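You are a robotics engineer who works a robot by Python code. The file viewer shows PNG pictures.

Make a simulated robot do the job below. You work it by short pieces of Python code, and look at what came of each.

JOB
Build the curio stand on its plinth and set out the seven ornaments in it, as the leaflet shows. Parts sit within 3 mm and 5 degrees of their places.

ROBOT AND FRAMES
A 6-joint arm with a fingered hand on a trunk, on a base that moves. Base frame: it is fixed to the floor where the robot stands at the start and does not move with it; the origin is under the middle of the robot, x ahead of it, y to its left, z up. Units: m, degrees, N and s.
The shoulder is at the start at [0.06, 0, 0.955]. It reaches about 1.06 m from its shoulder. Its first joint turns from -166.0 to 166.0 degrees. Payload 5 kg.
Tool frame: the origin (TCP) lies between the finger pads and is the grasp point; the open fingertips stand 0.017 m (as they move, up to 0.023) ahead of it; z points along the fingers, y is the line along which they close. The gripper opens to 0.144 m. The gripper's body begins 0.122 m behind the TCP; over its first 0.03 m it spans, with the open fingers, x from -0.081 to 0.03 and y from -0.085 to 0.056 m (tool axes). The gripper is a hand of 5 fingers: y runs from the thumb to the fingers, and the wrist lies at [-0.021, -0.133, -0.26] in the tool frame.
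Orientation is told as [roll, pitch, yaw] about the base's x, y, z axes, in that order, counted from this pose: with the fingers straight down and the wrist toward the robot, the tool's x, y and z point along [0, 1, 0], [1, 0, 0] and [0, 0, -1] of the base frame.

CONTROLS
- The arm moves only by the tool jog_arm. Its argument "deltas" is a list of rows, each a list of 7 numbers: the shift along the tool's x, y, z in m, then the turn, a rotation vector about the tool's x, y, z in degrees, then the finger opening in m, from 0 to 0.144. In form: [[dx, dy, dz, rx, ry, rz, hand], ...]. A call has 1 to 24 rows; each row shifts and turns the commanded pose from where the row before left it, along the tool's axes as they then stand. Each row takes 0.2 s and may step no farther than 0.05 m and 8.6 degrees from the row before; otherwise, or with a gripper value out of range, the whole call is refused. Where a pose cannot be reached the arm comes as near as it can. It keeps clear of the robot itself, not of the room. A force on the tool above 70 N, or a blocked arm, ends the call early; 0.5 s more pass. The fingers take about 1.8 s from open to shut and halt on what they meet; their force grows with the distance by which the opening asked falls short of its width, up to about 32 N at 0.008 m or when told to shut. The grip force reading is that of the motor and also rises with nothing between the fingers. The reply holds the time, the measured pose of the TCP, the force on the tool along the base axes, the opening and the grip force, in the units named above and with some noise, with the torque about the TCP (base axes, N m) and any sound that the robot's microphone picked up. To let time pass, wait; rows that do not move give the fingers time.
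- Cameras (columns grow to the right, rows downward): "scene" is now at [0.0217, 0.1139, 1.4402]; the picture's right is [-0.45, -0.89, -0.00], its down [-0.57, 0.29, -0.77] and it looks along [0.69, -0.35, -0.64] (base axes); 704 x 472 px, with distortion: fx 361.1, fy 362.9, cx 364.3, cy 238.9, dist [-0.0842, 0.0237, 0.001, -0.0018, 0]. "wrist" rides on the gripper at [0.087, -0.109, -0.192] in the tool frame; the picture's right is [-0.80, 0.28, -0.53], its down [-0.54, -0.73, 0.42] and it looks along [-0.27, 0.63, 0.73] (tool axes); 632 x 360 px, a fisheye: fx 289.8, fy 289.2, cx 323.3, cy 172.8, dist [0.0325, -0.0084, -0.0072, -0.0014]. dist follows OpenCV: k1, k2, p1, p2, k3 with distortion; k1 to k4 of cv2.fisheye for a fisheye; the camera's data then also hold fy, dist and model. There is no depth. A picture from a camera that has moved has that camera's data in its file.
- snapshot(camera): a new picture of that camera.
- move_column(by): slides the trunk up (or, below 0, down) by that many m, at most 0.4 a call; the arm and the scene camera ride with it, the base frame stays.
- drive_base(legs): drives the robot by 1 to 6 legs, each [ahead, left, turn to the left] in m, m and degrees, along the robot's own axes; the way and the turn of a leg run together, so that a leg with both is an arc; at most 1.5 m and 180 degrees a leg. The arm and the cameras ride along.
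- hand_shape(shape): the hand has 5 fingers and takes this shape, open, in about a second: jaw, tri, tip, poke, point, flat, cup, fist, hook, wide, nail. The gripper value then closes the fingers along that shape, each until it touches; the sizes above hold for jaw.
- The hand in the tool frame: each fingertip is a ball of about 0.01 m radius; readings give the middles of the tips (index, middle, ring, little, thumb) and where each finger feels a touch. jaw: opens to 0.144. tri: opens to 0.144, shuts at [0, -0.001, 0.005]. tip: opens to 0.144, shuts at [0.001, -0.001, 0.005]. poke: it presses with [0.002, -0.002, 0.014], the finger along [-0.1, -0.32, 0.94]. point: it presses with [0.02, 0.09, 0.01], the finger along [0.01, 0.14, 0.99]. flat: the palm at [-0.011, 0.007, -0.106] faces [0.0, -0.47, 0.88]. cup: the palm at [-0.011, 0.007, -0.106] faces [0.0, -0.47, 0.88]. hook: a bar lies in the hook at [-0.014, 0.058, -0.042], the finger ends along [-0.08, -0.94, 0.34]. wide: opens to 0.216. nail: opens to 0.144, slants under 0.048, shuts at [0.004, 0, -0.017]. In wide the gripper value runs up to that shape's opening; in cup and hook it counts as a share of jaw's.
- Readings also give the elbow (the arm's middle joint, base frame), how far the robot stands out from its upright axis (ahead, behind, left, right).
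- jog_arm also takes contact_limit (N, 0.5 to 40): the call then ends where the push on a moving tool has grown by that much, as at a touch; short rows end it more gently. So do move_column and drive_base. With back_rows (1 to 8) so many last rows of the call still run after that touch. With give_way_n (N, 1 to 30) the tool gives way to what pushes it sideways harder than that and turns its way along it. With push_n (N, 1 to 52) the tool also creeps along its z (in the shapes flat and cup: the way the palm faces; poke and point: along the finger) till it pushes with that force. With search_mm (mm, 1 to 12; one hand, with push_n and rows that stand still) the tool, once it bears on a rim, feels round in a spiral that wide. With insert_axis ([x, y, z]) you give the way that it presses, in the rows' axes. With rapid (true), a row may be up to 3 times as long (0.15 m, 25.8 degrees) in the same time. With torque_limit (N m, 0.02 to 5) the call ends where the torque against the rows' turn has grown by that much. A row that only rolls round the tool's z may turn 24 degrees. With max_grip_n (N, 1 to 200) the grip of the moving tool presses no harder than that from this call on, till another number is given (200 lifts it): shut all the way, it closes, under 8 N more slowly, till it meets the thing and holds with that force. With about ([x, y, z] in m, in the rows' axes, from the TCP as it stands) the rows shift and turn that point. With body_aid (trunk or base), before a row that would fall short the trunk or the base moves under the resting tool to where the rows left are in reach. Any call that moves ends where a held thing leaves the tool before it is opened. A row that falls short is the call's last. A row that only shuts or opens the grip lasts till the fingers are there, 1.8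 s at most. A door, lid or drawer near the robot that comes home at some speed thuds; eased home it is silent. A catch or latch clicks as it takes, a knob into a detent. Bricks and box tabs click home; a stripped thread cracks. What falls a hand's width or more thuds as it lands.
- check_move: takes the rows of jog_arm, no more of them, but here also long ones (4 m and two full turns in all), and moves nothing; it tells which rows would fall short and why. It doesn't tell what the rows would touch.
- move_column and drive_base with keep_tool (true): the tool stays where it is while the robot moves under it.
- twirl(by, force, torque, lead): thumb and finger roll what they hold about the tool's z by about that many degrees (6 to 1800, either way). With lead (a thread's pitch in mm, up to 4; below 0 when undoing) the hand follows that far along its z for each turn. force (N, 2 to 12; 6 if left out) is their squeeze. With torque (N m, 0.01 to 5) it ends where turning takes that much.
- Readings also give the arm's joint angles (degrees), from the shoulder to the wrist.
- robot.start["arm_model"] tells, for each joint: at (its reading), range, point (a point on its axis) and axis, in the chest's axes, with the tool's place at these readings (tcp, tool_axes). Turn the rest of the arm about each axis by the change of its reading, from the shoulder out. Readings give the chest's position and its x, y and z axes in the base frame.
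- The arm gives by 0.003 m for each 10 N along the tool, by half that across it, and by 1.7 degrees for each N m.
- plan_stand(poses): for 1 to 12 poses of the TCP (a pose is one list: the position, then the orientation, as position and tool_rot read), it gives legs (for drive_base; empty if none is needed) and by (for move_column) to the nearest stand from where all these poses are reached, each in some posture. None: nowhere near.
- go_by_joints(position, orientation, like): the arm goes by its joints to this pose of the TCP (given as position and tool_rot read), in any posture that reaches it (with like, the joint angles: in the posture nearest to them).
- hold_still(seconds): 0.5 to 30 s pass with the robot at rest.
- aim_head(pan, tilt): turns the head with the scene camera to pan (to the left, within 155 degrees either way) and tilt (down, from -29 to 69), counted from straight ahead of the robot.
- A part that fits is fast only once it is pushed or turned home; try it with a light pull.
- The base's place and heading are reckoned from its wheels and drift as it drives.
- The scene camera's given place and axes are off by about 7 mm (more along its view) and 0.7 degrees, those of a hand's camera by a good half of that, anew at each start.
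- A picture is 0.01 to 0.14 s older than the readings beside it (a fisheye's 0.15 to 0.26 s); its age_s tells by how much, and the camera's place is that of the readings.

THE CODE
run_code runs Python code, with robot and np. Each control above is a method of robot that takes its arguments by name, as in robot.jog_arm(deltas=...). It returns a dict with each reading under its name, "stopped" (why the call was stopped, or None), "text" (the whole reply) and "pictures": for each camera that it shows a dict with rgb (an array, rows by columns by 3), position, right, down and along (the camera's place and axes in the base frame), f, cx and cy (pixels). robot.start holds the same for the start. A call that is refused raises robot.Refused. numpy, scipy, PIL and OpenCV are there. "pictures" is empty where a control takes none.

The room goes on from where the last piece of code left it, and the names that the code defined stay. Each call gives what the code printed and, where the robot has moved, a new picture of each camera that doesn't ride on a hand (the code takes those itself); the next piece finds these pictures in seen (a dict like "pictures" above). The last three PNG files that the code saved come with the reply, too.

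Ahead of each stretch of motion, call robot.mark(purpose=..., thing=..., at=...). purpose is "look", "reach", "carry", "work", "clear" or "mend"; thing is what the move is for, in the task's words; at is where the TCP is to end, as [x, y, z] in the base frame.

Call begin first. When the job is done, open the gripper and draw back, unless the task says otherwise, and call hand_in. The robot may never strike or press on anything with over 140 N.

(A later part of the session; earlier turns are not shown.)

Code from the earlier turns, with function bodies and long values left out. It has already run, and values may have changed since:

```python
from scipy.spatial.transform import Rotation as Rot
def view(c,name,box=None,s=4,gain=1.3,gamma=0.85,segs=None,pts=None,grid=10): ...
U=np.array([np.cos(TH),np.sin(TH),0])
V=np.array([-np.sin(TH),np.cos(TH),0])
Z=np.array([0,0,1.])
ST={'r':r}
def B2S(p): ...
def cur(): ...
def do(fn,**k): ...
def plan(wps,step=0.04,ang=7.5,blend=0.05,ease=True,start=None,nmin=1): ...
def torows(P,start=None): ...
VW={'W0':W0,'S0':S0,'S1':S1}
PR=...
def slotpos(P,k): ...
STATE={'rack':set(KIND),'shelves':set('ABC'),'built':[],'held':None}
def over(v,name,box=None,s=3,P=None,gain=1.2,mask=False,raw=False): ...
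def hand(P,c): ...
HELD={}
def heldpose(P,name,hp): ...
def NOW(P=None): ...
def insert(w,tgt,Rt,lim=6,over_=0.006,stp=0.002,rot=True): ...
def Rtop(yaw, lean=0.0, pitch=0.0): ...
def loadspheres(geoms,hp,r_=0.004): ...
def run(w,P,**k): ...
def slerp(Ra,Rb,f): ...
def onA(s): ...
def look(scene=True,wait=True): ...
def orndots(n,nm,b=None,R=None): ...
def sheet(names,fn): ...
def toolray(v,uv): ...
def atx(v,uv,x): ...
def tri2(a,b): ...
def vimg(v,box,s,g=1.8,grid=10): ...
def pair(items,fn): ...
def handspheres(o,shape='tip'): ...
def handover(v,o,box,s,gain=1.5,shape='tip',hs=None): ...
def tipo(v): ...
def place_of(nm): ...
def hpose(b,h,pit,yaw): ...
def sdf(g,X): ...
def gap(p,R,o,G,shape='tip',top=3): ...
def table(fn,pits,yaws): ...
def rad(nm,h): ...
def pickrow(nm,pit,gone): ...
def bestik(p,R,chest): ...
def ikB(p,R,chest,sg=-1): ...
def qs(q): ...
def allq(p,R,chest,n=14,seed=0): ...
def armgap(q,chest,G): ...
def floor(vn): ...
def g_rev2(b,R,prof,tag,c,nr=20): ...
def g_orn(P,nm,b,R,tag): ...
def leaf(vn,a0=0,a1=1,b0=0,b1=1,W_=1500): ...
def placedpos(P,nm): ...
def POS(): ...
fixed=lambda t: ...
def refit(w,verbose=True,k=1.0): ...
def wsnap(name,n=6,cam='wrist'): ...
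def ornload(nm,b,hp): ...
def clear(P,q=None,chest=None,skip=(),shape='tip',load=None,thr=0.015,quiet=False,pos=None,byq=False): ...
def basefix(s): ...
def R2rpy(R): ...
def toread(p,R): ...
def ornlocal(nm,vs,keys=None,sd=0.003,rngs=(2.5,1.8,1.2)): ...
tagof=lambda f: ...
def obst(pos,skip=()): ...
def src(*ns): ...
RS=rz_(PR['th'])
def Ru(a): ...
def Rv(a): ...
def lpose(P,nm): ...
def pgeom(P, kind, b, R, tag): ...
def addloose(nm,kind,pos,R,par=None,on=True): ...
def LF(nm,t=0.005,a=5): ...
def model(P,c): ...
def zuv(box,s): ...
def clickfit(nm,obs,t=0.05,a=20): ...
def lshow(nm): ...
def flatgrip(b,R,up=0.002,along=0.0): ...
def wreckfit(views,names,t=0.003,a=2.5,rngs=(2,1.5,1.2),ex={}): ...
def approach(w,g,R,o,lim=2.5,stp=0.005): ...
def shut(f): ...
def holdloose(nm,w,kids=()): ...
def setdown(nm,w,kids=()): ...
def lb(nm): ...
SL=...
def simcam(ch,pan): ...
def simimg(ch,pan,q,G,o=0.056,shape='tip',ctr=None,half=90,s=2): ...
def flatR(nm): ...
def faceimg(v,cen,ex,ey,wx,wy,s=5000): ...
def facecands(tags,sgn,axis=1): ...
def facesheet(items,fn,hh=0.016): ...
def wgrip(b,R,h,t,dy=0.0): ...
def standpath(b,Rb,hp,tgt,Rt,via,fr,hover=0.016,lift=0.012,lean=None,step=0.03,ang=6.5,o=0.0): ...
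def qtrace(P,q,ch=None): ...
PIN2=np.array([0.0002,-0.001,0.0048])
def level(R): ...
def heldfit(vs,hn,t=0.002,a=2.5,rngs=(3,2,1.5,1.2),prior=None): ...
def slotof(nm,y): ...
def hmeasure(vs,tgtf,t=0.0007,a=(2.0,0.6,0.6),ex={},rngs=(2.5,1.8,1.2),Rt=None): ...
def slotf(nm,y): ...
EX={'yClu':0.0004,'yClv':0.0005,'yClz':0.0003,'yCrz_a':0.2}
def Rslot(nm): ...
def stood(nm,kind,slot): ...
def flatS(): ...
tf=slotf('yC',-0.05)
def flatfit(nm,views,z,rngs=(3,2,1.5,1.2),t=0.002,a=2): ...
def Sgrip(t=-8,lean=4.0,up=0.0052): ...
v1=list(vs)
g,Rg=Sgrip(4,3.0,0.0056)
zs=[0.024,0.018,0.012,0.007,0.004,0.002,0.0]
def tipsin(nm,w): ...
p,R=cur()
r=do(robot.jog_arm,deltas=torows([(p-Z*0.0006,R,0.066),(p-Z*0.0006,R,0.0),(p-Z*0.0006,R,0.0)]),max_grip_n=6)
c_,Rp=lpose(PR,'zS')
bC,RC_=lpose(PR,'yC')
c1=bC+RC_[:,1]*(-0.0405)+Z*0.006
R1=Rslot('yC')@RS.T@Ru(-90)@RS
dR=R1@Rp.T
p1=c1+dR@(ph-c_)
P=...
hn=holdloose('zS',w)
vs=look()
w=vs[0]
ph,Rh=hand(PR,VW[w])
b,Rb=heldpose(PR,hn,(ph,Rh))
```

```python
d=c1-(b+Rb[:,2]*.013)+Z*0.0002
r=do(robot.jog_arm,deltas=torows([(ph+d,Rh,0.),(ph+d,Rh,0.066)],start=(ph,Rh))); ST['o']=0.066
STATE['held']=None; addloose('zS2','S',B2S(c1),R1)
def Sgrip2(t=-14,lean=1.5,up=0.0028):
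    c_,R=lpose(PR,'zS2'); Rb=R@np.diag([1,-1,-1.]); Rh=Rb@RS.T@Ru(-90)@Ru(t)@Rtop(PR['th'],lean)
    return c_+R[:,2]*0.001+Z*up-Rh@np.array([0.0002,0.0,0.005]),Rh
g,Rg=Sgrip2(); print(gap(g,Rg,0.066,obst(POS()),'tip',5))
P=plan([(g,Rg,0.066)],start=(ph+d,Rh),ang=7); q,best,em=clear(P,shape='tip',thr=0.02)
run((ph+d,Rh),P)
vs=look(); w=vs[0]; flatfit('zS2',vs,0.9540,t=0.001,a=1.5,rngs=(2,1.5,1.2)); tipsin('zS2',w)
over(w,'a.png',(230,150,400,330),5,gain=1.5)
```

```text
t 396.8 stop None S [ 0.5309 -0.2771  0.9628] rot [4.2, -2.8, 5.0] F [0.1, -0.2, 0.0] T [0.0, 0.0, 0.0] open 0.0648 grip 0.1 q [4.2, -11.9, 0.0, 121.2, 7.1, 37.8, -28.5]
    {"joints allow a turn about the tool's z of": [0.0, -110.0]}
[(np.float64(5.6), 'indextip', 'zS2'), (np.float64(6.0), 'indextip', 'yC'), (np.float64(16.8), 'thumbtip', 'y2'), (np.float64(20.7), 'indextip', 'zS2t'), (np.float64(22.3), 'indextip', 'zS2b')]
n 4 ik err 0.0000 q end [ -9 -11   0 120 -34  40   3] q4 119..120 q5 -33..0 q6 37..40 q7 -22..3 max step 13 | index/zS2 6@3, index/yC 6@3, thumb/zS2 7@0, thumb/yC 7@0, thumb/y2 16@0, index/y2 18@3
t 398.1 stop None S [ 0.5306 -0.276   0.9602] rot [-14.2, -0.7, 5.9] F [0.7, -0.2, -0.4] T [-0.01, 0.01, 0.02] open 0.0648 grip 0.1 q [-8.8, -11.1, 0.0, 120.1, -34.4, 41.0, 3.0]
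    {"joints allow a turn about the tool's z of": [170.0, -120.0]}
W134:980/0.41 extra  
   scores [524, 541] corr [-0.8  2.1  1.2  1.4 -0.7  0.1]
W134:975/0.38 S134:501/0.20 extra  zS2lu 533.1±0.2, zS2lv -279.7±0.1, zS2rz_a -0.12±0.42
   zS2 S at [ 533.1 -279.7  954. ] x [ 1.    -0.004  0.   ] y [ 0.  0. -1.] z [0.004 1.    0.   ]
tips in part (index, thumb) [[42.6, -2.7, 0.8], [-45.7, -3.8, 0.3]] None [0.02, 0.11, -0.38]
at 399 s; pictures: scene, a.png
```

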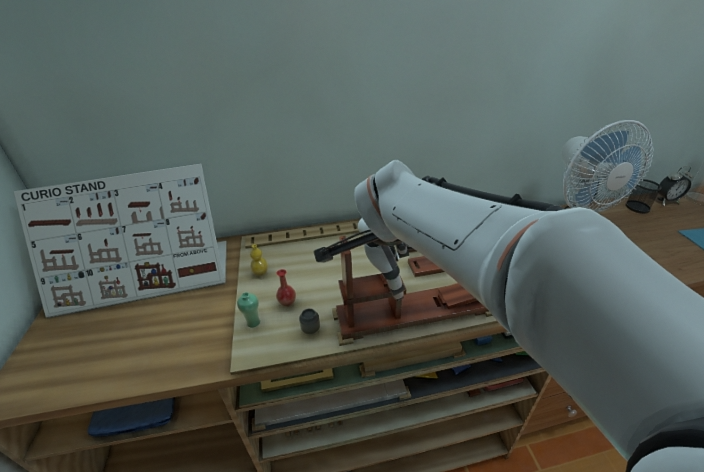

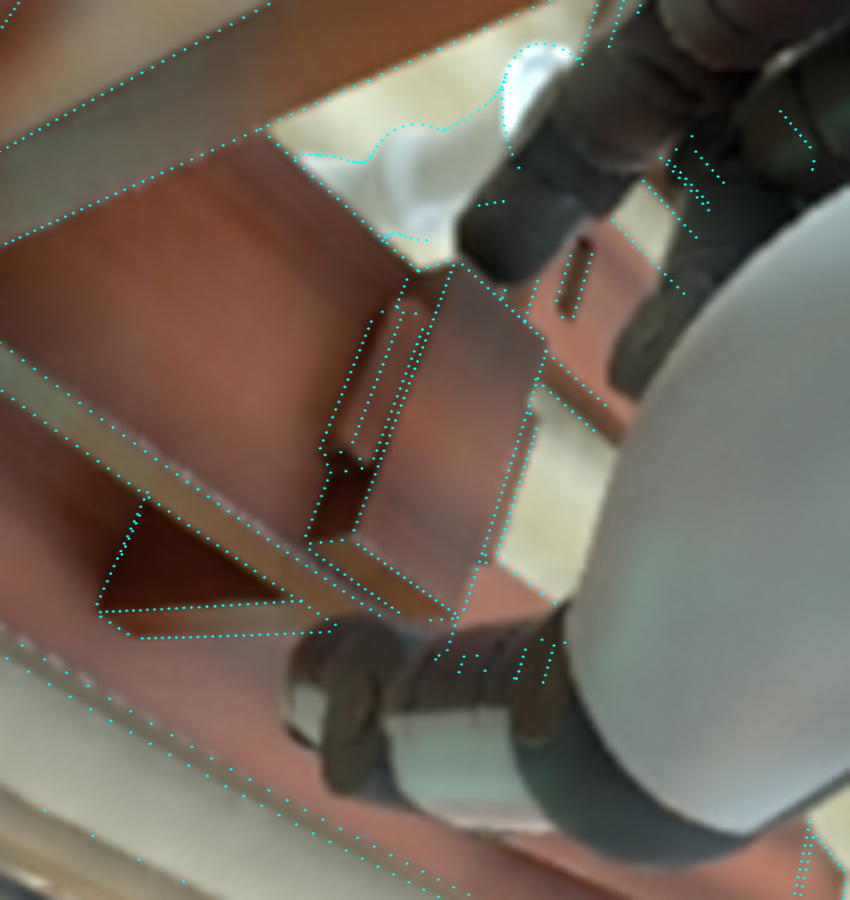

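```python
ph,Rh=hand(PR,VW[w]); p,R=cur(); d=U*0.0016-Z*0.0003; ST['o']=0.
r=do(robot.jog_arm,deltas=torows([(p+d,R,0.066),(p+d,R,0.0),(p+d,R,0.0)]),max_grip_n=10)
assert 0.049<r['opening']<0.057
hn=holdloose('zS2',w); HELD[hn]=(HELD[hn][0]-Rh.T@d,HELD[hn][1])
p,R=cur(); r=do(robot.jog_arm,deltas=torows([(p+Z*z,R,0.) for z in (0.002,0.006,0.012)]))
vs=look(); w=vs[0]; heldfit(vs,hn,t=0.001,a=2)
ph,Rh=hand(PR,VW[w]); b,Rb=heldpose(PR,hn,(ph,Rh)); print('pinch in part',np.round(Rb.T@(ph+Rh@PIN2-b)*1e3,1),ST['r']['touch'],ST['r']['opening'])
tgt=tf(PR); P2=standpath(b,Rb,(ph,Rh),tgt,RS,[tgt+Z*0.024],[1.0],lift=0.003,hover=0.011)
ld=loadspheres(ST['geom'](PR,b,Rb),(ph,Rh))
q,best,em=clear([(p,R,0.052) for p,R,o in P2],shape='tip',load=ld,thr=0.025)
over(w,'a.png',(230,150,400,330),5,gain=1.5)
```

```text
t 400.2 stop None S [ 0.5313 -0.2754  0.9598] rot [-14.2, -0.7, 5.9] F [-0.1, 0.2, -0.1] T [-0.03, 0.01, -0.06] open 0.0517 grip 9.8 q [-8.7, -11.1, 0.0, 120.1, -34.2, 40.8, 2.9]
    {'mean force': [-0.17, 0.0, 0.08], 'touch': [[0.0006, 0.0278, 0.0053], None, None, None, [-0.0004, -0.0284, 0.0036]], "joints allow a turn about the tool's z of": [160.0, -120.0]}
t 401.2 stop None S [ 0.5327 -0.274   0.9718] rot [-14.2, -0.7, 5.9] F [0.0, -0.8, -1.7] T [0.03, -0.03, 0.02] open 0.0517 grip 9.8 q [-8.7, -11.4, 0.0, 118.7, -33.7, 42.7, 1.2]
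    {'touch': [[-0.0001, 0.0281, 0.0053], None, None, None, [-0.0003, -0.0279, 0.004]], "joints allow a turn about the tool's z of": [150.0, -120.0]}
W135:902/0.38 extra  
   scores [523, 523] corr [ 0.8  0.7  1.5 -0.2 -1.7  0.5]
W135:980/0.38 S135:560/0.20 extra  g7x 0.4±0.4, g7y -0.3±0.6, g7z -0.5±0.5, g7u_a 0.21±0.67, g7v_a 0.27±0.50, g7z_a -0.96±0.69
pinch in part [-0.5 -2.7 14.4] [[-0.0005, 0.0281, 0.0051], None, None, None, [-0.0006, -0.0281, 0.0036]] 0.0517
n 18 ik err 0.0000 q end [ 33  20   0 114  52  99 -84] q4 113..117 q5 -33..51 q6 41..99 q7 -84..0 max step 13 | load/yC 4@17, thumb/yC 10@0, index/yC 12@0, load/y2t 13@17, load/y2 17@17, thumb/y2 23@0
at 402 s; pictures: scene, a.png
```

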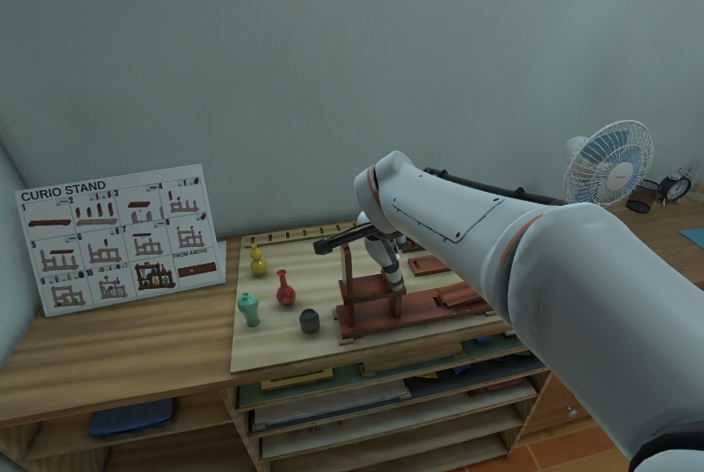

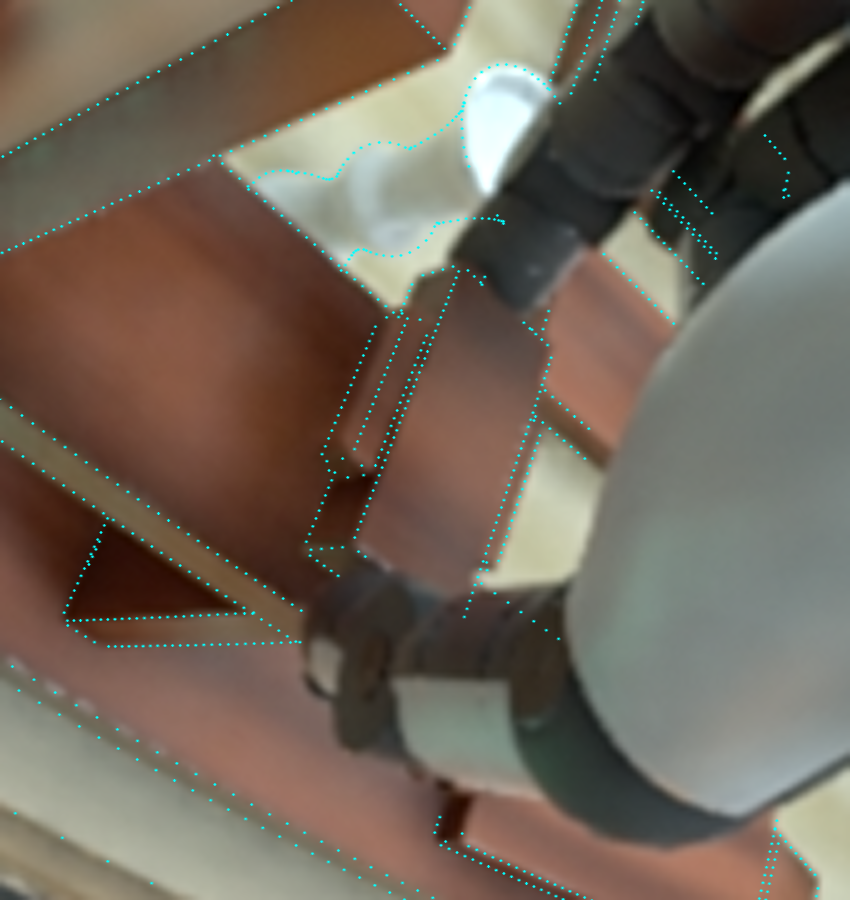

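```python
P2=standpath(b,Rb,(ph,Rh),tgt,RS,[tgt+Z*0.024],[1.0],lift=0.003,hover=0.0115)
robot.mark(purpose='mend',thing='short upright into the short shelf',at=[float(x) for x in P2[-1][0]-Z*0.0115])
run(w,P2)
vs=look(); w=vs[0]
f0=hmeasure(vs,tf,t=0.001,a=(2.0,1.0,1.0),ex=EX); print(ST['r']['opening'],ST['r']['touch'])
over(w,'a.png',(240,170,380,320),7,gain=1.6)
```

```text
t 405.8 stop None S [ 0.5302 -0.2931  0.9727] rot [75.7, -1.4, 5.5] F [0.1, -0.7, 0.0] T [0.05, 0.01, 0.04] open 0.051 grip 9.3 q [33.0, 20.0, 0.0, 115.2, 51.9, 99.4, -85.3]
    {'touch': [[-0.0001, 0.0281, 0.0041], None, None, None, [-0.0007, -0.0278, 0.0035]], "joints allow a turn about the tool's z of": [130.0, -60.0]}
W136:830/0.23 extra  
   scores [572, 572] corr [-2.6  2.8  1.2 -0.6 -0.7  1.7]
W136:925/0.25 S136:719/0.23 extra  g7x -0.1±0.2, g7y -1.5±0.3, g7z 0.1±0.2, g7u_a -1.06±0.54, g7v_a 0.42±0.36, g7z_a -0.22±0.51, yClu 532.8±0.2, yClv -238.3±0.2, yClz 947.7±0.2, yCrz_a 0.01±0.14
  foot - slot mm [-0.62  0.93  9.72] ± [0.34 0.33 0.26] deg [-1.32  0.13  0.74]
0.051 [[-0.0004, 0.0284, 0.0062], None, None, None, [-0.0015, -0.0282, 0.0038]]
at 406 s; pictures: scene, a.png
```

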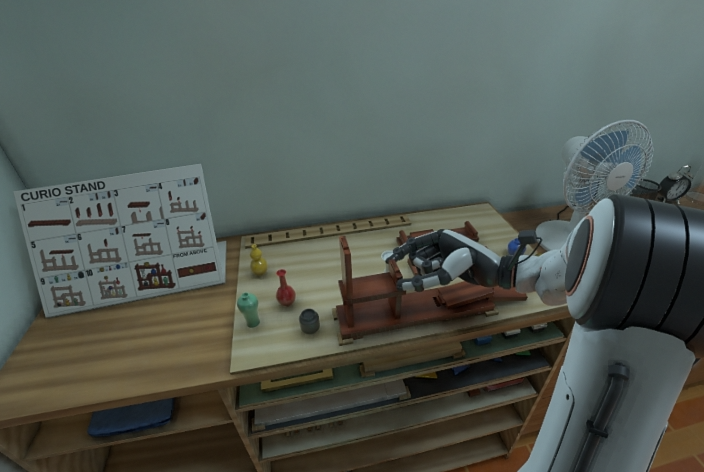

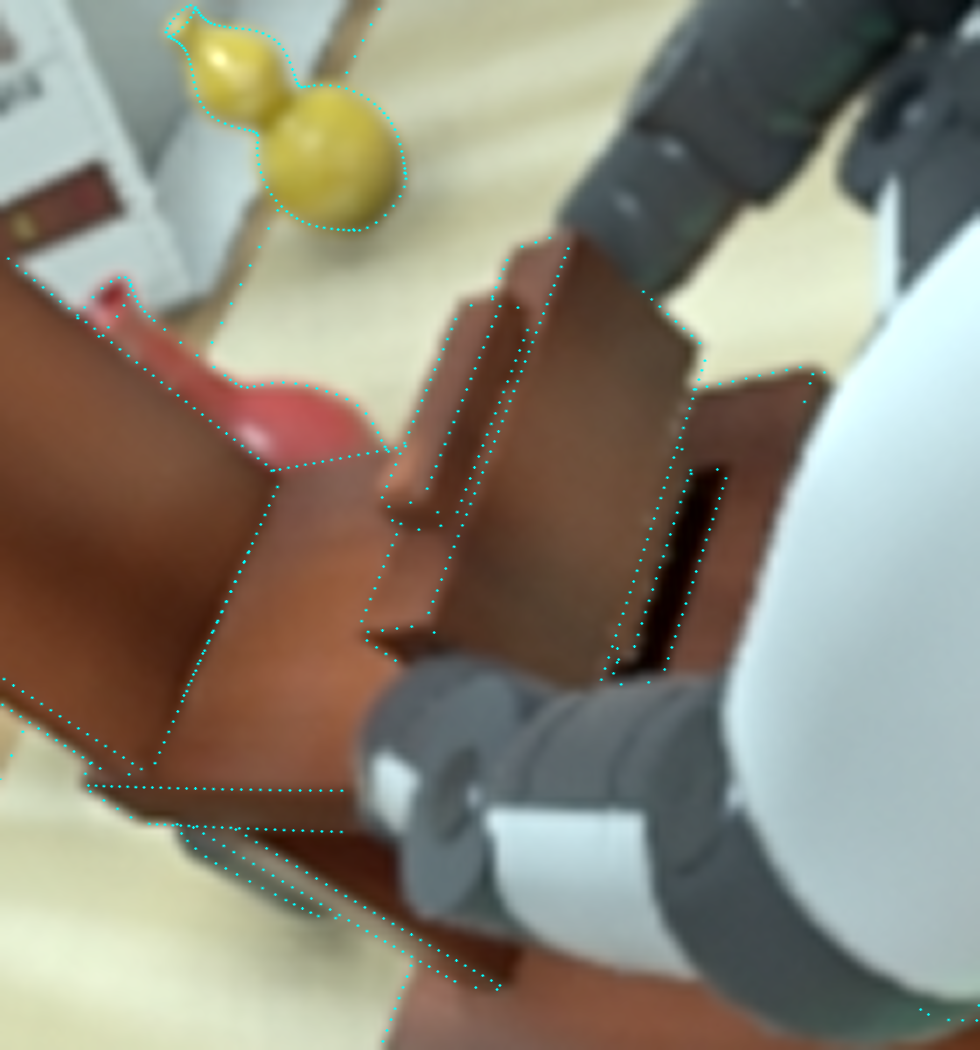

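```python
r=insert(w,tf(PR),slerp(heldpose(PR,hn,hand(PR,VW[w]))[1],Rslot('yC'),0.6),lim=2.5,over_=0.003,rot=True)
vs=look(); w=vs[0]
f0=hmeasure(vs,tf,a=(1.5,0.5,0.5),t=0.0005,ex=EX); print(ST['r']['mean force'])
over(w,'a.png',(240,170,380,320),7,gain=1.6); view(VW[vs[1]],'b.png',(330,230,450,330),9,1.6)
```

```text
t 408.7 stop stopped in row 8: the force on the tool changed by as much as was asked; the commanded pose now lies on the row's line, as far along as the tool got S [ 0.5324 -0.2936  0.9617] rot [76.7, -1.5, 5.0] F [-0.2, 1.2, 1.4] T [0.01, 0.02, 0.01] open 0.0511 grip 10.4 q [33.3, 21.5, 0.0, 115.6, 52.7, 99.7, -86.9]
    {'touch': [[0.0, 0.0277, 0.005], None, None, None, [-0.0004, -0.0282, 0.0042]], "joints allow a turn about the tool's z of": [140.0, -60.0], 'stopped in row 8': "the force on the tool changed by as much as was asked; the commanded pose now lies on the row's line, as far along as the tool got"}
    moved [  2.4  -0.6 -10.9] to go was 9.7
W137:854/0.24 extra  
   scores [579, 579] corr [-3.2  2.9  1.2 -1.  -1.5  1.9]
W137:935/0.25 S137:693/0.21 extra  g7x -0.1±0.2, g7y -1.4±0.2, g7z 0.6±0.2, g7u_a -0.86±0.70, g7v_a 0.32±0.32, g7z_a -0.18±0.38, yClu 532.8±0.2, yClv -238.2±0.2, yClz 947.7±0.2, yCrz_a -0.06±0.14
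  foot - slot mm [-0.11 -0.57  0.  ] ± [0.32 0.38 0.25] deg [-0.05 -0.11  0.3 ]
[-0.17, -0.09, 0.75]
at 409 s; pictures: scene, a.png, b.png
```

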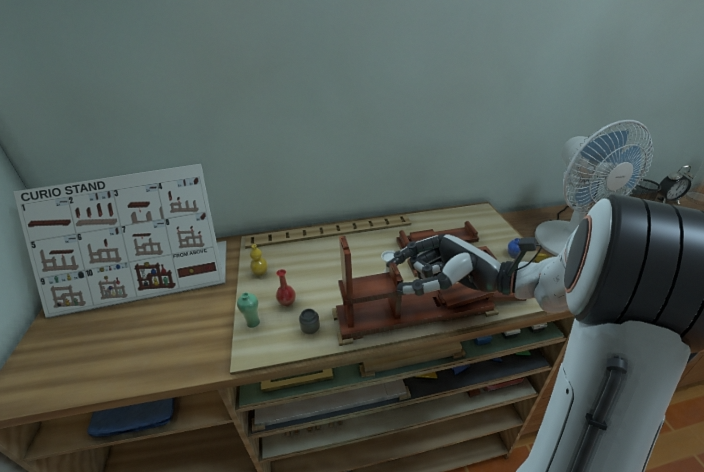

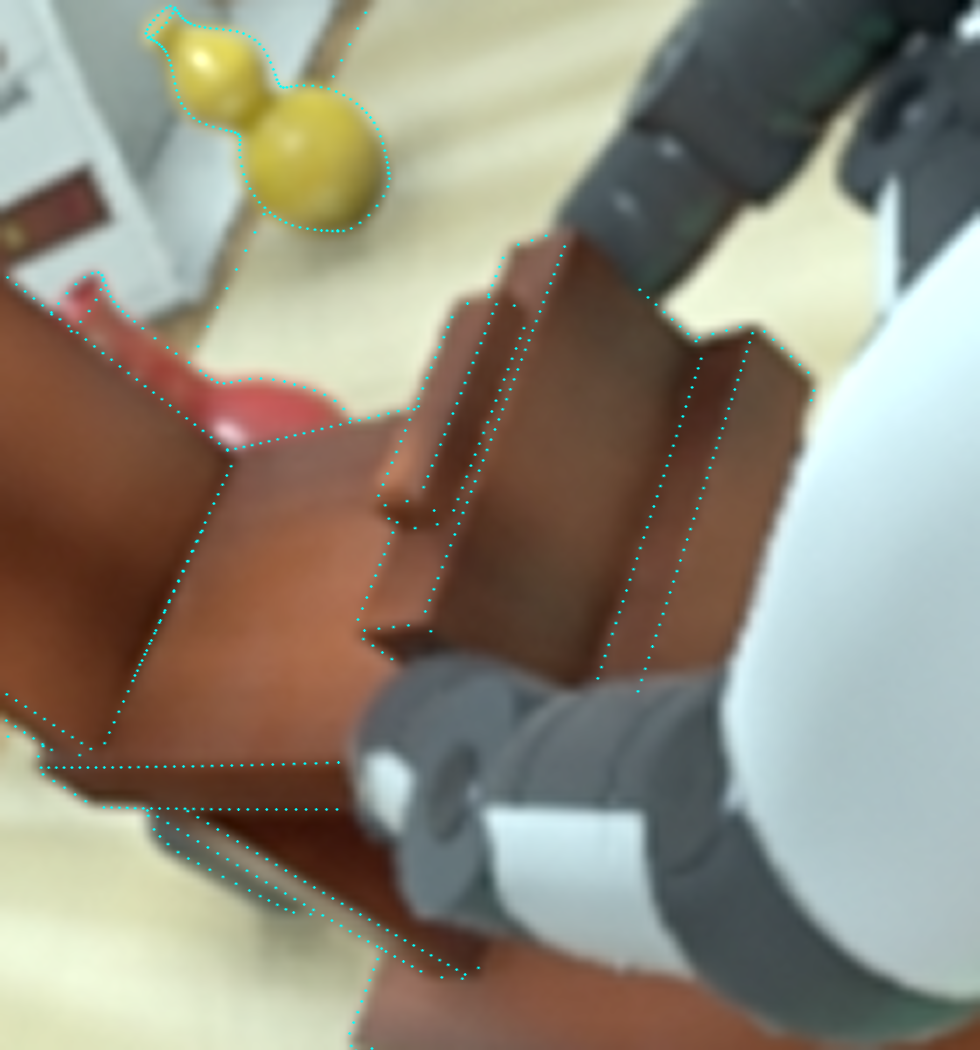

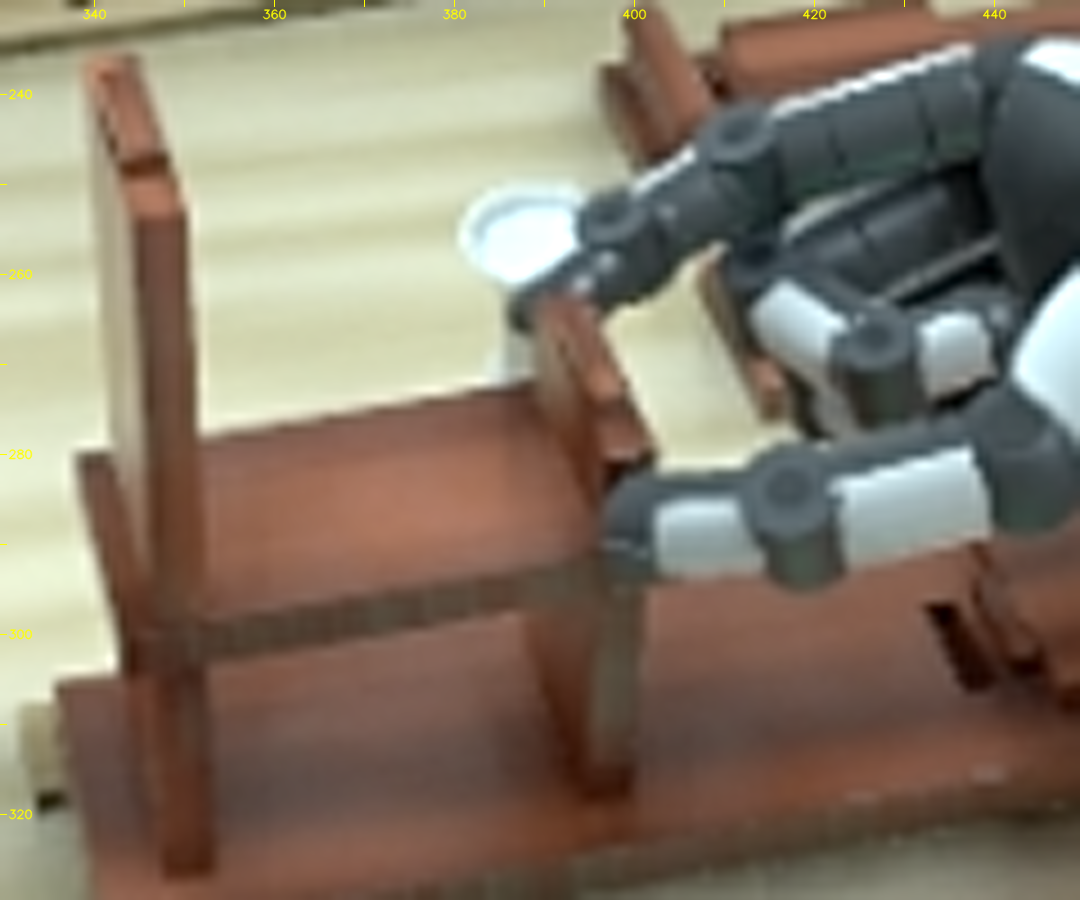

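```python
stood('yS','S',tf(PR))
b,Rb=lb('x3'); c_=b+Rb[:,2]*.055; Rb=level(Rb); b=c_-Rb[:,2]*.055; g,Rg=wgrip(b,Rb,0.082,55,dy=0.0008); ph,Rh=hand(PR,VW[w])
print(B2S(g),gap(g,Rg,0.07,obst(POS()),'tip',6))
p1,R1=wgrip(SL['p3'],RS,0.082,55); print(gap(p1,R1,0.074,obst(POS(),('x3','x3t','x3b')),'tip',5))
ST['o']=0.072
P=plan([(ph-V*0.05+Z*0.012,Rh,0.072),(g-Rg[:,2]*0.045+V*0.015+Z*0.01,Rg,0.072),(g-Rg[:,2]*0.03,Rg,0.072)],start=(ph,Rh),blend=0.03)
q,best,em=clear(P,shape='tip',thr=0.025)
assert min(v[0] for v in best.values())>0.006 and em<1e-3
r=do(robot.jog_arm,deltas=[[0]*6+[0.072]])
robot.mark(purpose='mend',thing='fallen tall upright',at=[float(x) for x in g])
run(w,P)
vs=look(); w=vs[0]
wreckfit(vs+['W123','S123','W131','S136'],['x3','w4'],t=0.0015,a=1.0); wreckfit(vs,['yS'],t=0.001,a=1)
b,Rb=lb('x3'); c_=b+Rb[:,2]*.055; Rb=level(Rb); b=c_-Rb[:,2]*.055; g,Rg=wgrip(b,Rb,0.082,55,dy=0.0008); ph,Rh=hand(PR,VW[w]); print(np.round(Rg.T@(ph-g)*1e3,1))
over(w,'a.png',None,2,gain=1.4)
```

```text
[ 0.5339 -0.4859  0.8868] [(np.float64(6.5), 'thumbtip', 'plinth'), (np.float64(7.9), 'thumbtip', 'x3'), (np.float64(10.5), 'little', 'w4'), (np.float64(12.8), 'middle', 'x3t'), (np.float64(23.4), 'thumbtip', 'w4b'), (np.float64(29.5), 'little', 'w4t')]
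[(np.float64(37.1), 'index', 'yS'), (np.float64(37.8), 'palm', 'ySt'), (np.float64(51.6), 'index', 'yC'), (np.float64(58.3), 'index', 'gu'), (np.float64(59.9), 'cam', 'yU')]
n 7 ik err 0.0000 q end [ 45  31   0  89  31  92 -85] q4 88..112 q5 30..50 q6 92..103 q7 -85..-83 max step 5 | thumb/x3 13@6, index/x3 13@6, thumb/yC 14@0, index/yS 14@0, thumb/yS 15@0, index/yC 16@0, little/x3 19@3, little/x3t 19@3, thumb/w4 19@6, index/w4 21@6
t 410.9 stop None S [ 0.5305 -0.2944  0.9614] rot [76.7, -1.4, 5.0] F [-0.3, 0.5, -0.4] T [0.01, -0.02, 0.01] open 0.0713 grip 0.1 q [33.3, 21.5, 0.0, 115.8, 52.7, 99.7, -87.0]
    {'mean force': [0.05, 0.16, 0.61], "joints allow a turn about the tool's z of": [140.0, -60.0]}
t 413.5 stop None S [ 0.532  -0.5075  0.9084] rot [46.4, -0.2, 5.9] F [1.1, 0.4, -1.0] T [0.05, 0.01, -0.01] open 0.0719 grip 0.0 q [45.3, 30.5, 0.0, 89.3, 31.0, 92.5, -85.4]
    {"joints allow a turn about the tool's z of": [140.0, -60.0]}
W138:1174/0.34 extra  
   scores [758, 758] corr [-4.4  1.8 -1.1 -0.5 -1.   0.9]
   x3 T at [ 532.5 -455.7  879.2] x [1.    0.009 0.025] y [-0.026  0.146  0.989] z [ 0.005 -0.989  0.146]
   w4 T at [ 533.1 -552.1  860.4] x [1.    0.006 0.005] y [-0.003 -0.261  0.965] z [ 0.007 -0.965 -0.261]
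   yS S at [ 532.5 -288.4  961.4] x [1.    0.005 0.001] y [-0.005  1.    -0.003] z [-0.001  0.003  1.   ]
[  0.1   0.7 -31.5]
at 414 s; pictures: scene, a.png
```

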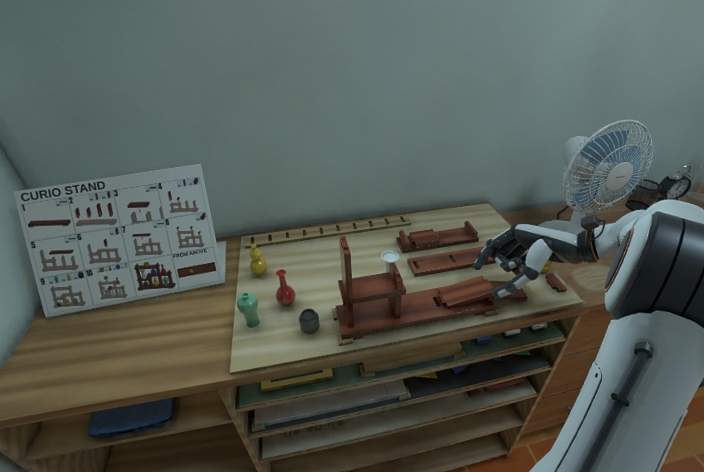

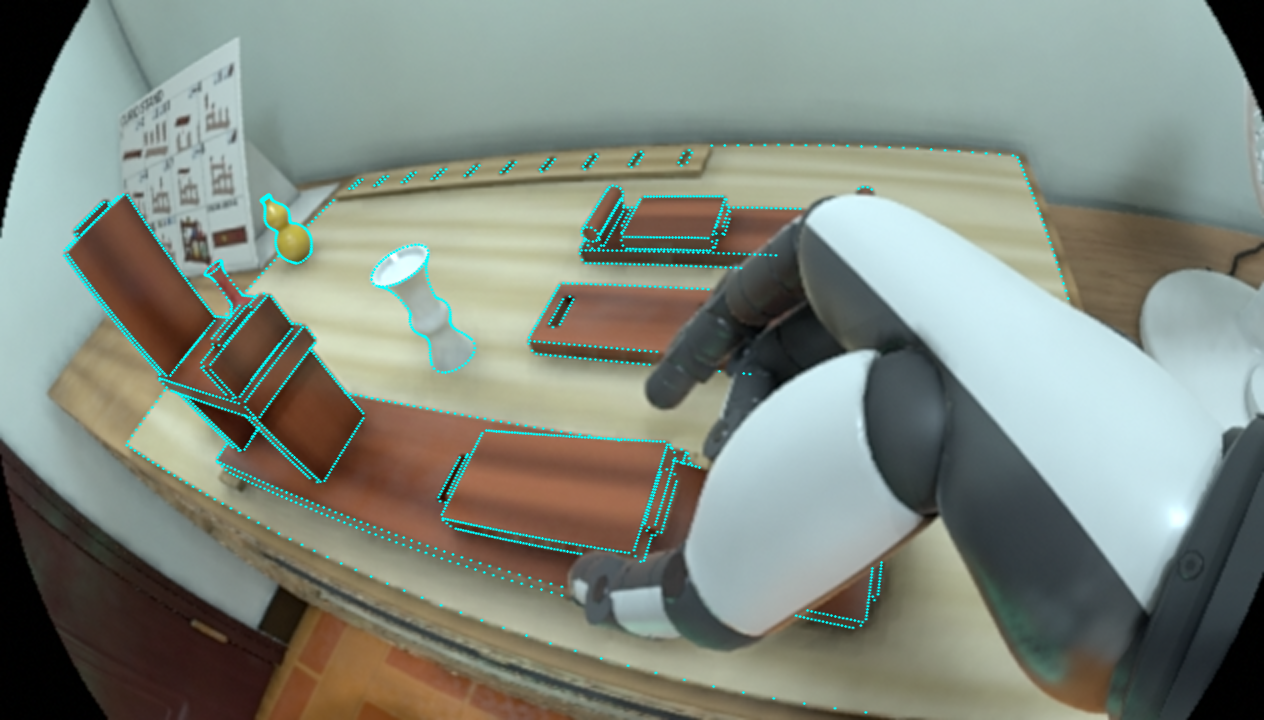

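```python
def pinchlift(nm,w,g,Rg,f=20,lift=0.02,ymax=0.0035,o=0.068):
    r=approach(w,g,Rg,o,lim=2.0)
    vs=look(scene=False); w=vs[0]; tipsin(nm,w)
    ph,Rh=hand(PR,VW[w]); tips=np.array(VW[w]['r']['fingertips']); c_,R=lpose(PR,nm); T=(ph+tips[[0,4]]@Rh.T-c_)@R
    if np.abs(T[:,1]).max()>ymax or abs(T[:,0].mean())>0.0035: print('not closing'); return vs,None
    r=shut(f); hn=holdloose(nm,w)
    p,R=cur(); r=do(robot.jog_arm,deltas=torows([(p+Z*d*lift,R,0.) for d in (0.1,0.35,0.7,1.0)]))
    vs=look(); w=vs[0]; heldfit(vs,hn)
    ph,Rh=hand(PR,VW[w]); b,Rb=heldpose(PR,hn,(ph,Rh)); print('pinch in part',np.round(Rb.T@(ph+Rh@PIN2-b)*1e3,1),ST['r']['mean force'],ST['r']['touch'],ST['r']['opening'])
    return vs,hn
vs,hn=pinchlift('x3',w,g,Rg); w=vs[0]
over(w,'a.png',(170,150,400,330),5,gain=1.3)
if hn:
    ph,Rh=hand(PR,VW[w]); b,Rb=heldpose(PR,hn,(ph,Rh)); tf=lambda P:slotpos(NOW(P),3); tgt=tf(PR)
    P2=standpath(b,Rb,(ph,Rh),tgt,Ru(-1.5)@RS,[tgt+Z*0.028],[1.0],lift=0.003,hover=0.014)
    ld=loadspheres(ST['geom'](PR,b,Rb),(ph,Rh))
    q,best,em=clear([(p,R,0.052) for p,R,o in P2],shape='tip',load=ld,thr=0.04)
```

```text
t 415.8 stop None S [ 0.5319 -0.4824  0.8877] rot [46.9, -0.2, 5.8] F [0.6, -0.3, -0.5] T [-0.02, 0.03, -0.01] open 0.0666 grip 0.0 q [43.9, 29.5, 0.0, 94.5, 34.1, 89.0, -86.9]
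    {"joints allow a turn about the tool's z of": [140.0, -60.0]}
W139:1227/0.32 extra  
   scores [801, 801] corr [-2.9  2.9  1.5  0.3 -0.8  0.1]
tips in part (index, thumb) [[45.1, -0.2, 24.5], [-42.7, 2.8, 27.7]] None [0.4, 0.18, -0.08]
t 418.0 stop None S [ 0.532  -0.4826  0.8878] rot [46.9, -0.3, 5.8] F [-0.9, -0.1, -0.3] T [-0.01, 0.01, 0.01] open 0.0508 grip 20.0 q [43.9, 29.5, 0.0, 94.4, 34.1, 89.0, -86.9]
    {'mean force': [-0.03, -0.23, 0.06], 'touch': [[-0.0003, 0.028, 0.0047], None, None, None, [0.0, -0.028, 0.0036]], "joints allow a turn about the tool's z of": [140.0, -60.0]}
   tips [[0.0005, 0.0358, 0.0055], [-0.0114, -0.0059, -0.078], [-0.0353, -0.009, -0.0884], [-0.0512, -0.0084, -0.0963], [-0.0006, -0.0362, 0.0046]] [('touch', [[-0.0003, 0.028, 0.0047], None, None, None, [0.0, -0.028, 0.0036]])]
t 419.3 stop None S [ 0.5314 -0.4839  0.9061] rot [46.8, -0.3, 5.8] F [0.3, -0.9, -0.4] T [-0.05, -0.03, -0.05] open 0.0508 grip 20.1 q [44.0, 28.1, 0.0, 93.4, 33.0, 90.5, -85.4]
    {'touch': [[-0.0002, 0.0282, 0.0051], None, None, None, [0.0007, -0.028, 0.0045]], "joints allow a turn about the tool's z of": [140.0, -60.0]}
W140:1029/0.31 extra  
   scores [673, 673] corr [-1.7  4.  -0.6 -0.8 -1.  -0.1]
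W140:1151/0.31 S140:977/0.22 extra  g8x 0.5±0.4, g8y 0.3±0.6, g8z 0.6±0.2, g8u_a -2.81±0.40, g8v_a 0.13±0.37, g8z_a -0.93±0.54
pinch in part [-0.5  1.6 80. ] [-0.15, -0.22, -0.96] [[-0.0003, 0.0279, 0.0044], None, None, None, [0.0006, -0.028, 0.0045]] 0.0508
n 16 ik err 0.0000 q end [ -6  -9   0 122 -61  42  12] q4 92..121 q5 -60..32 q6 38..90 q7 -84..12 max step 16 | load/plinth 7@15, thumb/w4 20@0, load/w4b 20@0, load/w4 21@0, index/w4 22@0, thumb/w4b 24@0, thumb/plinth 26@0, index/w4b 27@0, index/plinth 29@0, little/w4 30@0, load/table 32@15, ring/w4 35@0
at 420 s; pictures: scene, a.png
```

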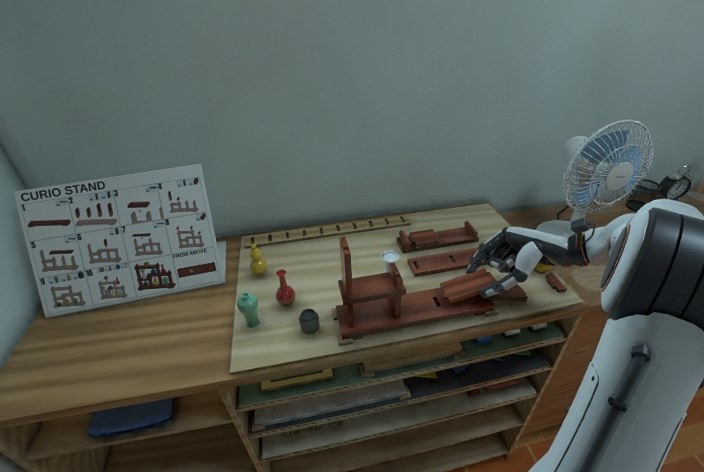

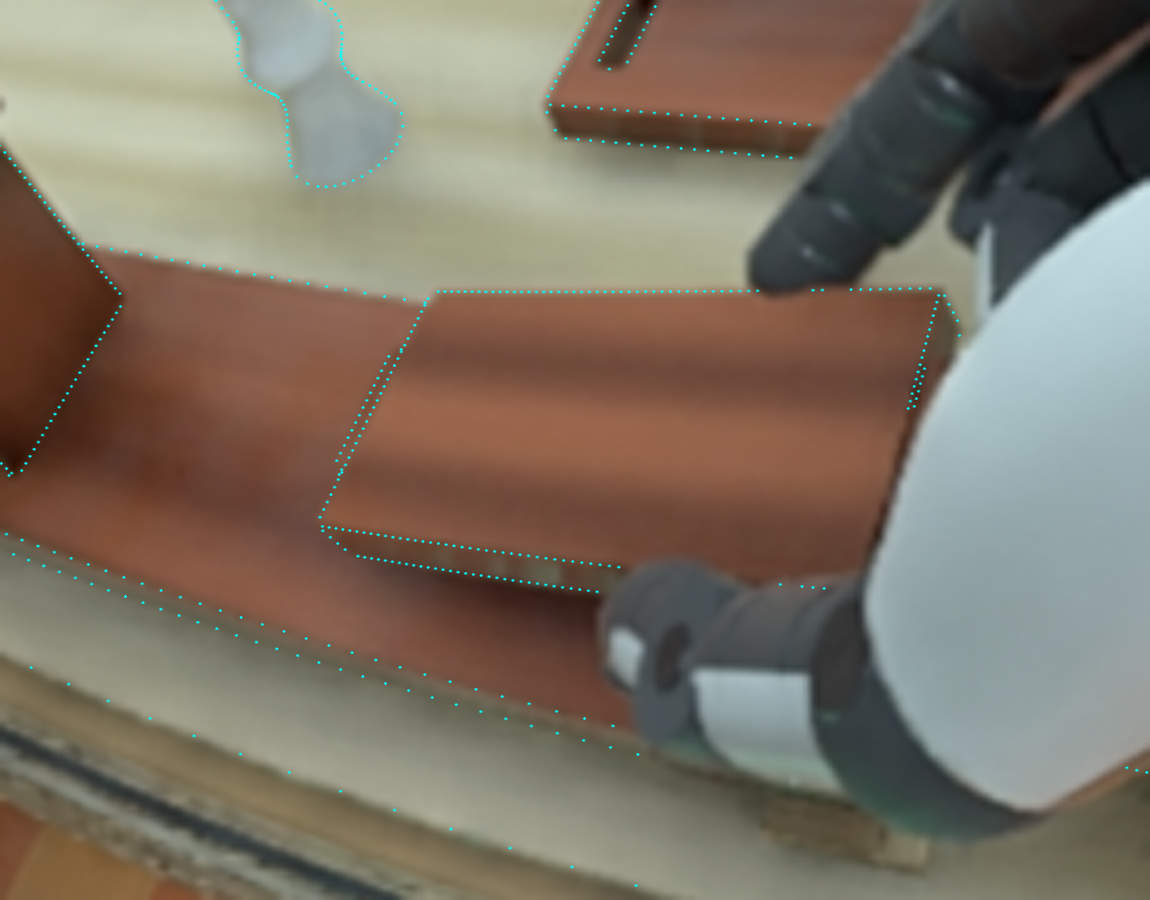

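```python
P2=standpath(b,Rb,(ph,Rh),tgt-V*0.002,Ru(-1.7)@RS,[tgt+Z*0.028-V*0.002],[1.0],lift=0.003,hover=0.013)
robot.mark(purpose='mend',thing='tall upright into the plinth',at=[float(x) for x in P2[-1][0]-Z*0.013])
run(w,P2)
vs=look(); w=vs[0]
f0=hmeasure(vs,tf)
over(w,'a.png',(190,170,370,300),7,gain=1.6); over(vs[1],'b.png',(380,240,520,340),7,gain=1.6,mask=True)
```

```text
t 423.5 stop None S [ 0.5307 -0.3802  0.9607] rot [-33.6, 0.0, 5.1] F [-0.3, 0.7, -1.6] T [0.02, -0.03, 0.0] open 0.0507 grip 19.7 q [-5.7, -9.6, 0.0, 122.6, -61.2, 41.9, 12.2]
    {'touch': [[-0.001, 0.0281, 0.0046], None, None, None, [0.0001, -0.0277, 0.0042]], "joints allow a turn about the tool's z of": [220.0, -120.0]}
W141:1033/0.37 extra  
   scores [572, 572] corr [-1.2  2.5 -0.3  0.7 -1.2 -0.7]
W141:1169/0.36 S141:511/0.21 extra  g8x 0.3±0.3, g8y -0.1±0.4, g8z 0.6±0.3, g8u_a -1.17±0.28, g8v_a 0.03±0.26, g8z_a -0.71±0.38
  foot - slot mm [-0.74  0.21 13.27] ± [0.31 0.35 0.28] deg [-0.06 -0.16  0.56]
at 424 s; pictures: scene, a.png, b.png
```

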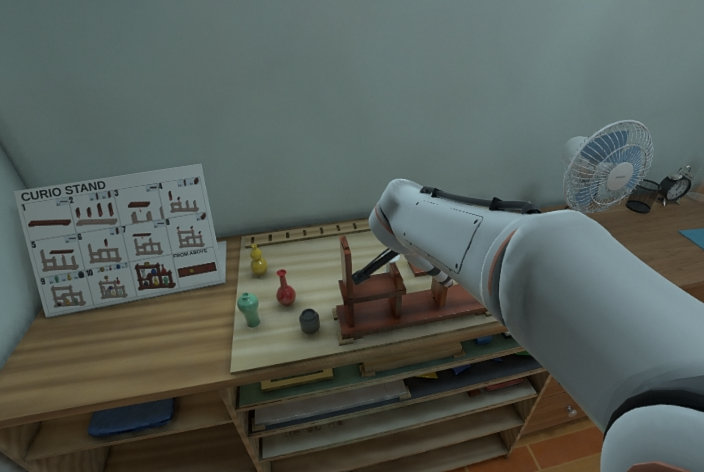

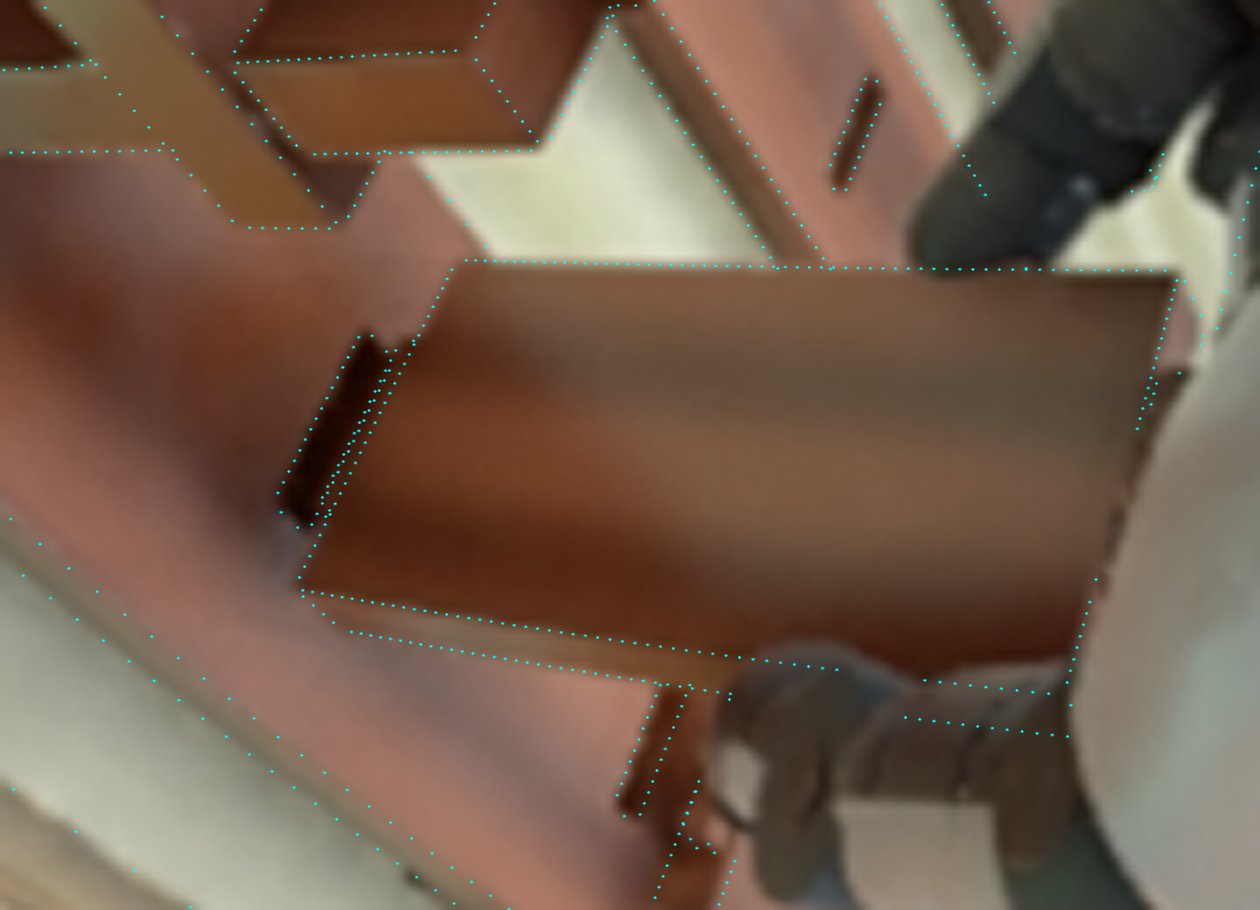

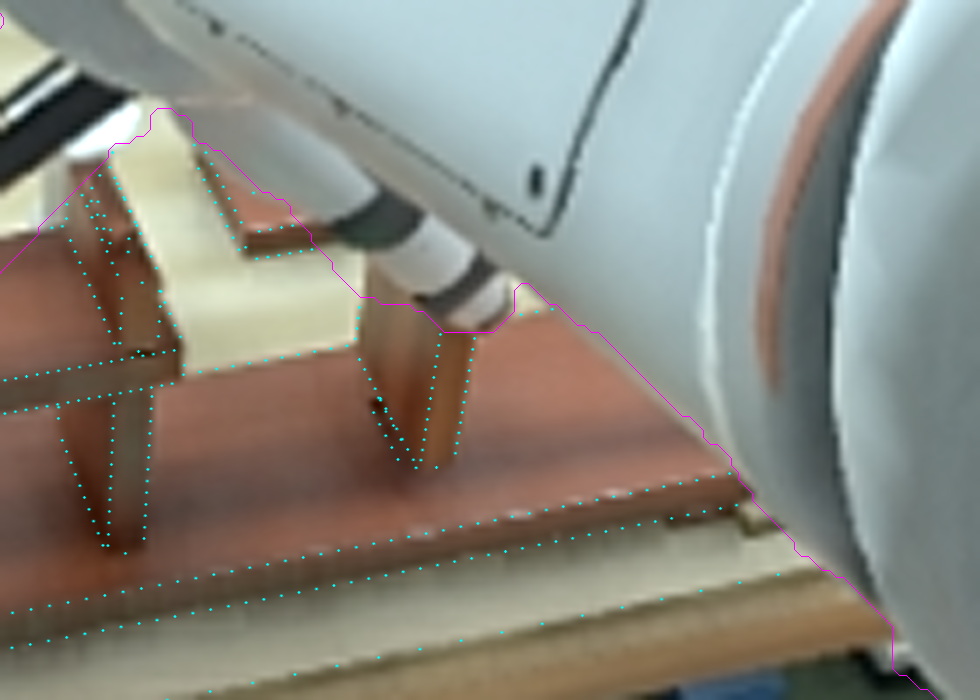

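```python
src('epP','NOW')
EXP={'e2du':0.0004,'e2dv':0.0004,'e2yaw':0.1}
f0=hmeasure(vs,tf,t=0.0005,a=(0.6,0.4,0.4),ex=EXP,rngs=(1.5,1.2))
r=insert(w,tf(PR),slerp(heldpose(PR,hn,hand(PR,VW[w]))[1],RS,0.6),lim=3,over_=0.003,rot=True)
vs=look(); w=vs[0]
f0=hmeasure(vs,tf,a=(1.5,0.5,0.5),t=0.0005); print(ST['r']['mean force'])
over(w,'a.png',(190,170,370,300),7,gain=1.6)
```

```text
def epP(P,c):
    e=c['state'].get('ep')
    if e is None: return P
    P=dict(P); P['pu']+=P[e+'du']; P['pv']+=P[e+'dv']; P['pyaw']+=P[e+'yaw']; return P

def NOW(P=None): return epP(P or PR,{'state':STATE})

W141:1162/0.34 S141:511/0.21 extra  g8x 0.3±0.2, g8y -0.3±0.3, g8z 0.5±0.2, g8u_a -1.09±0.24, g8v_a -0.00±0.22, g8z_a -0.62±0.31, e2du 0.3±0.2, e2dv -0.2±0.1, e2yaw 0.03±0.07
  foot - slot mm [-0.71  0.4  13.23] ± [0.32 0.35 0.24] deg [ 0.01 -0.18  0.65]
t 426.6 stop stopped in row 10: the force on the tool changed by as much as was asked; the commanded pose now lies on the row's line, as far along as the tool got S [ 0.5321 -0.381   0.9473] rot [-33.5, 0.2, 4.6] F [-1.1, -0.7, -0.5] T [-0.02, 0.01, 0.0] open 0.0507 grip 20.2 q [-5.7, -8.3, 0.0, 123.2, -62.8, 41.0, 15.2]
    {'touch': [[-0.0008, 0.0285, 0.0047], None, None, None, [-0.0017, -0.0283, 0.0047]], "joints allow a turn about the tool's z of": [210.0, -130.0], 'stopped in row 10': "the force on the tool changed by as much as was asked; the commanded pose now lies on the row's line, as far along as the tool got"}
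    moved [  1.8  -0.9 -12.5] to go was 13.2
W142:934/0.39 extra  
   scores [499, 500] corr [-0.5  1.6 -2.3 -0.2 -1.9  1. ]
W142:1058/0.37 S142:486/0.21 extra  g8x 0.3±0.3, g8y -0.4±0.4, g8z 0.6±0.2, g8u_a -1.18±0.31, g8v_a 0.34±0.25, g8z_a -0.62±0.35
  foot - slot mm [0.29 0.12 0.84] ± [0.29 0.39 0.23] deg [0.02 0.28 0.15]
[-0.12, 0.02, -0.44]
at 427 s; pictures: scene, a.png
```

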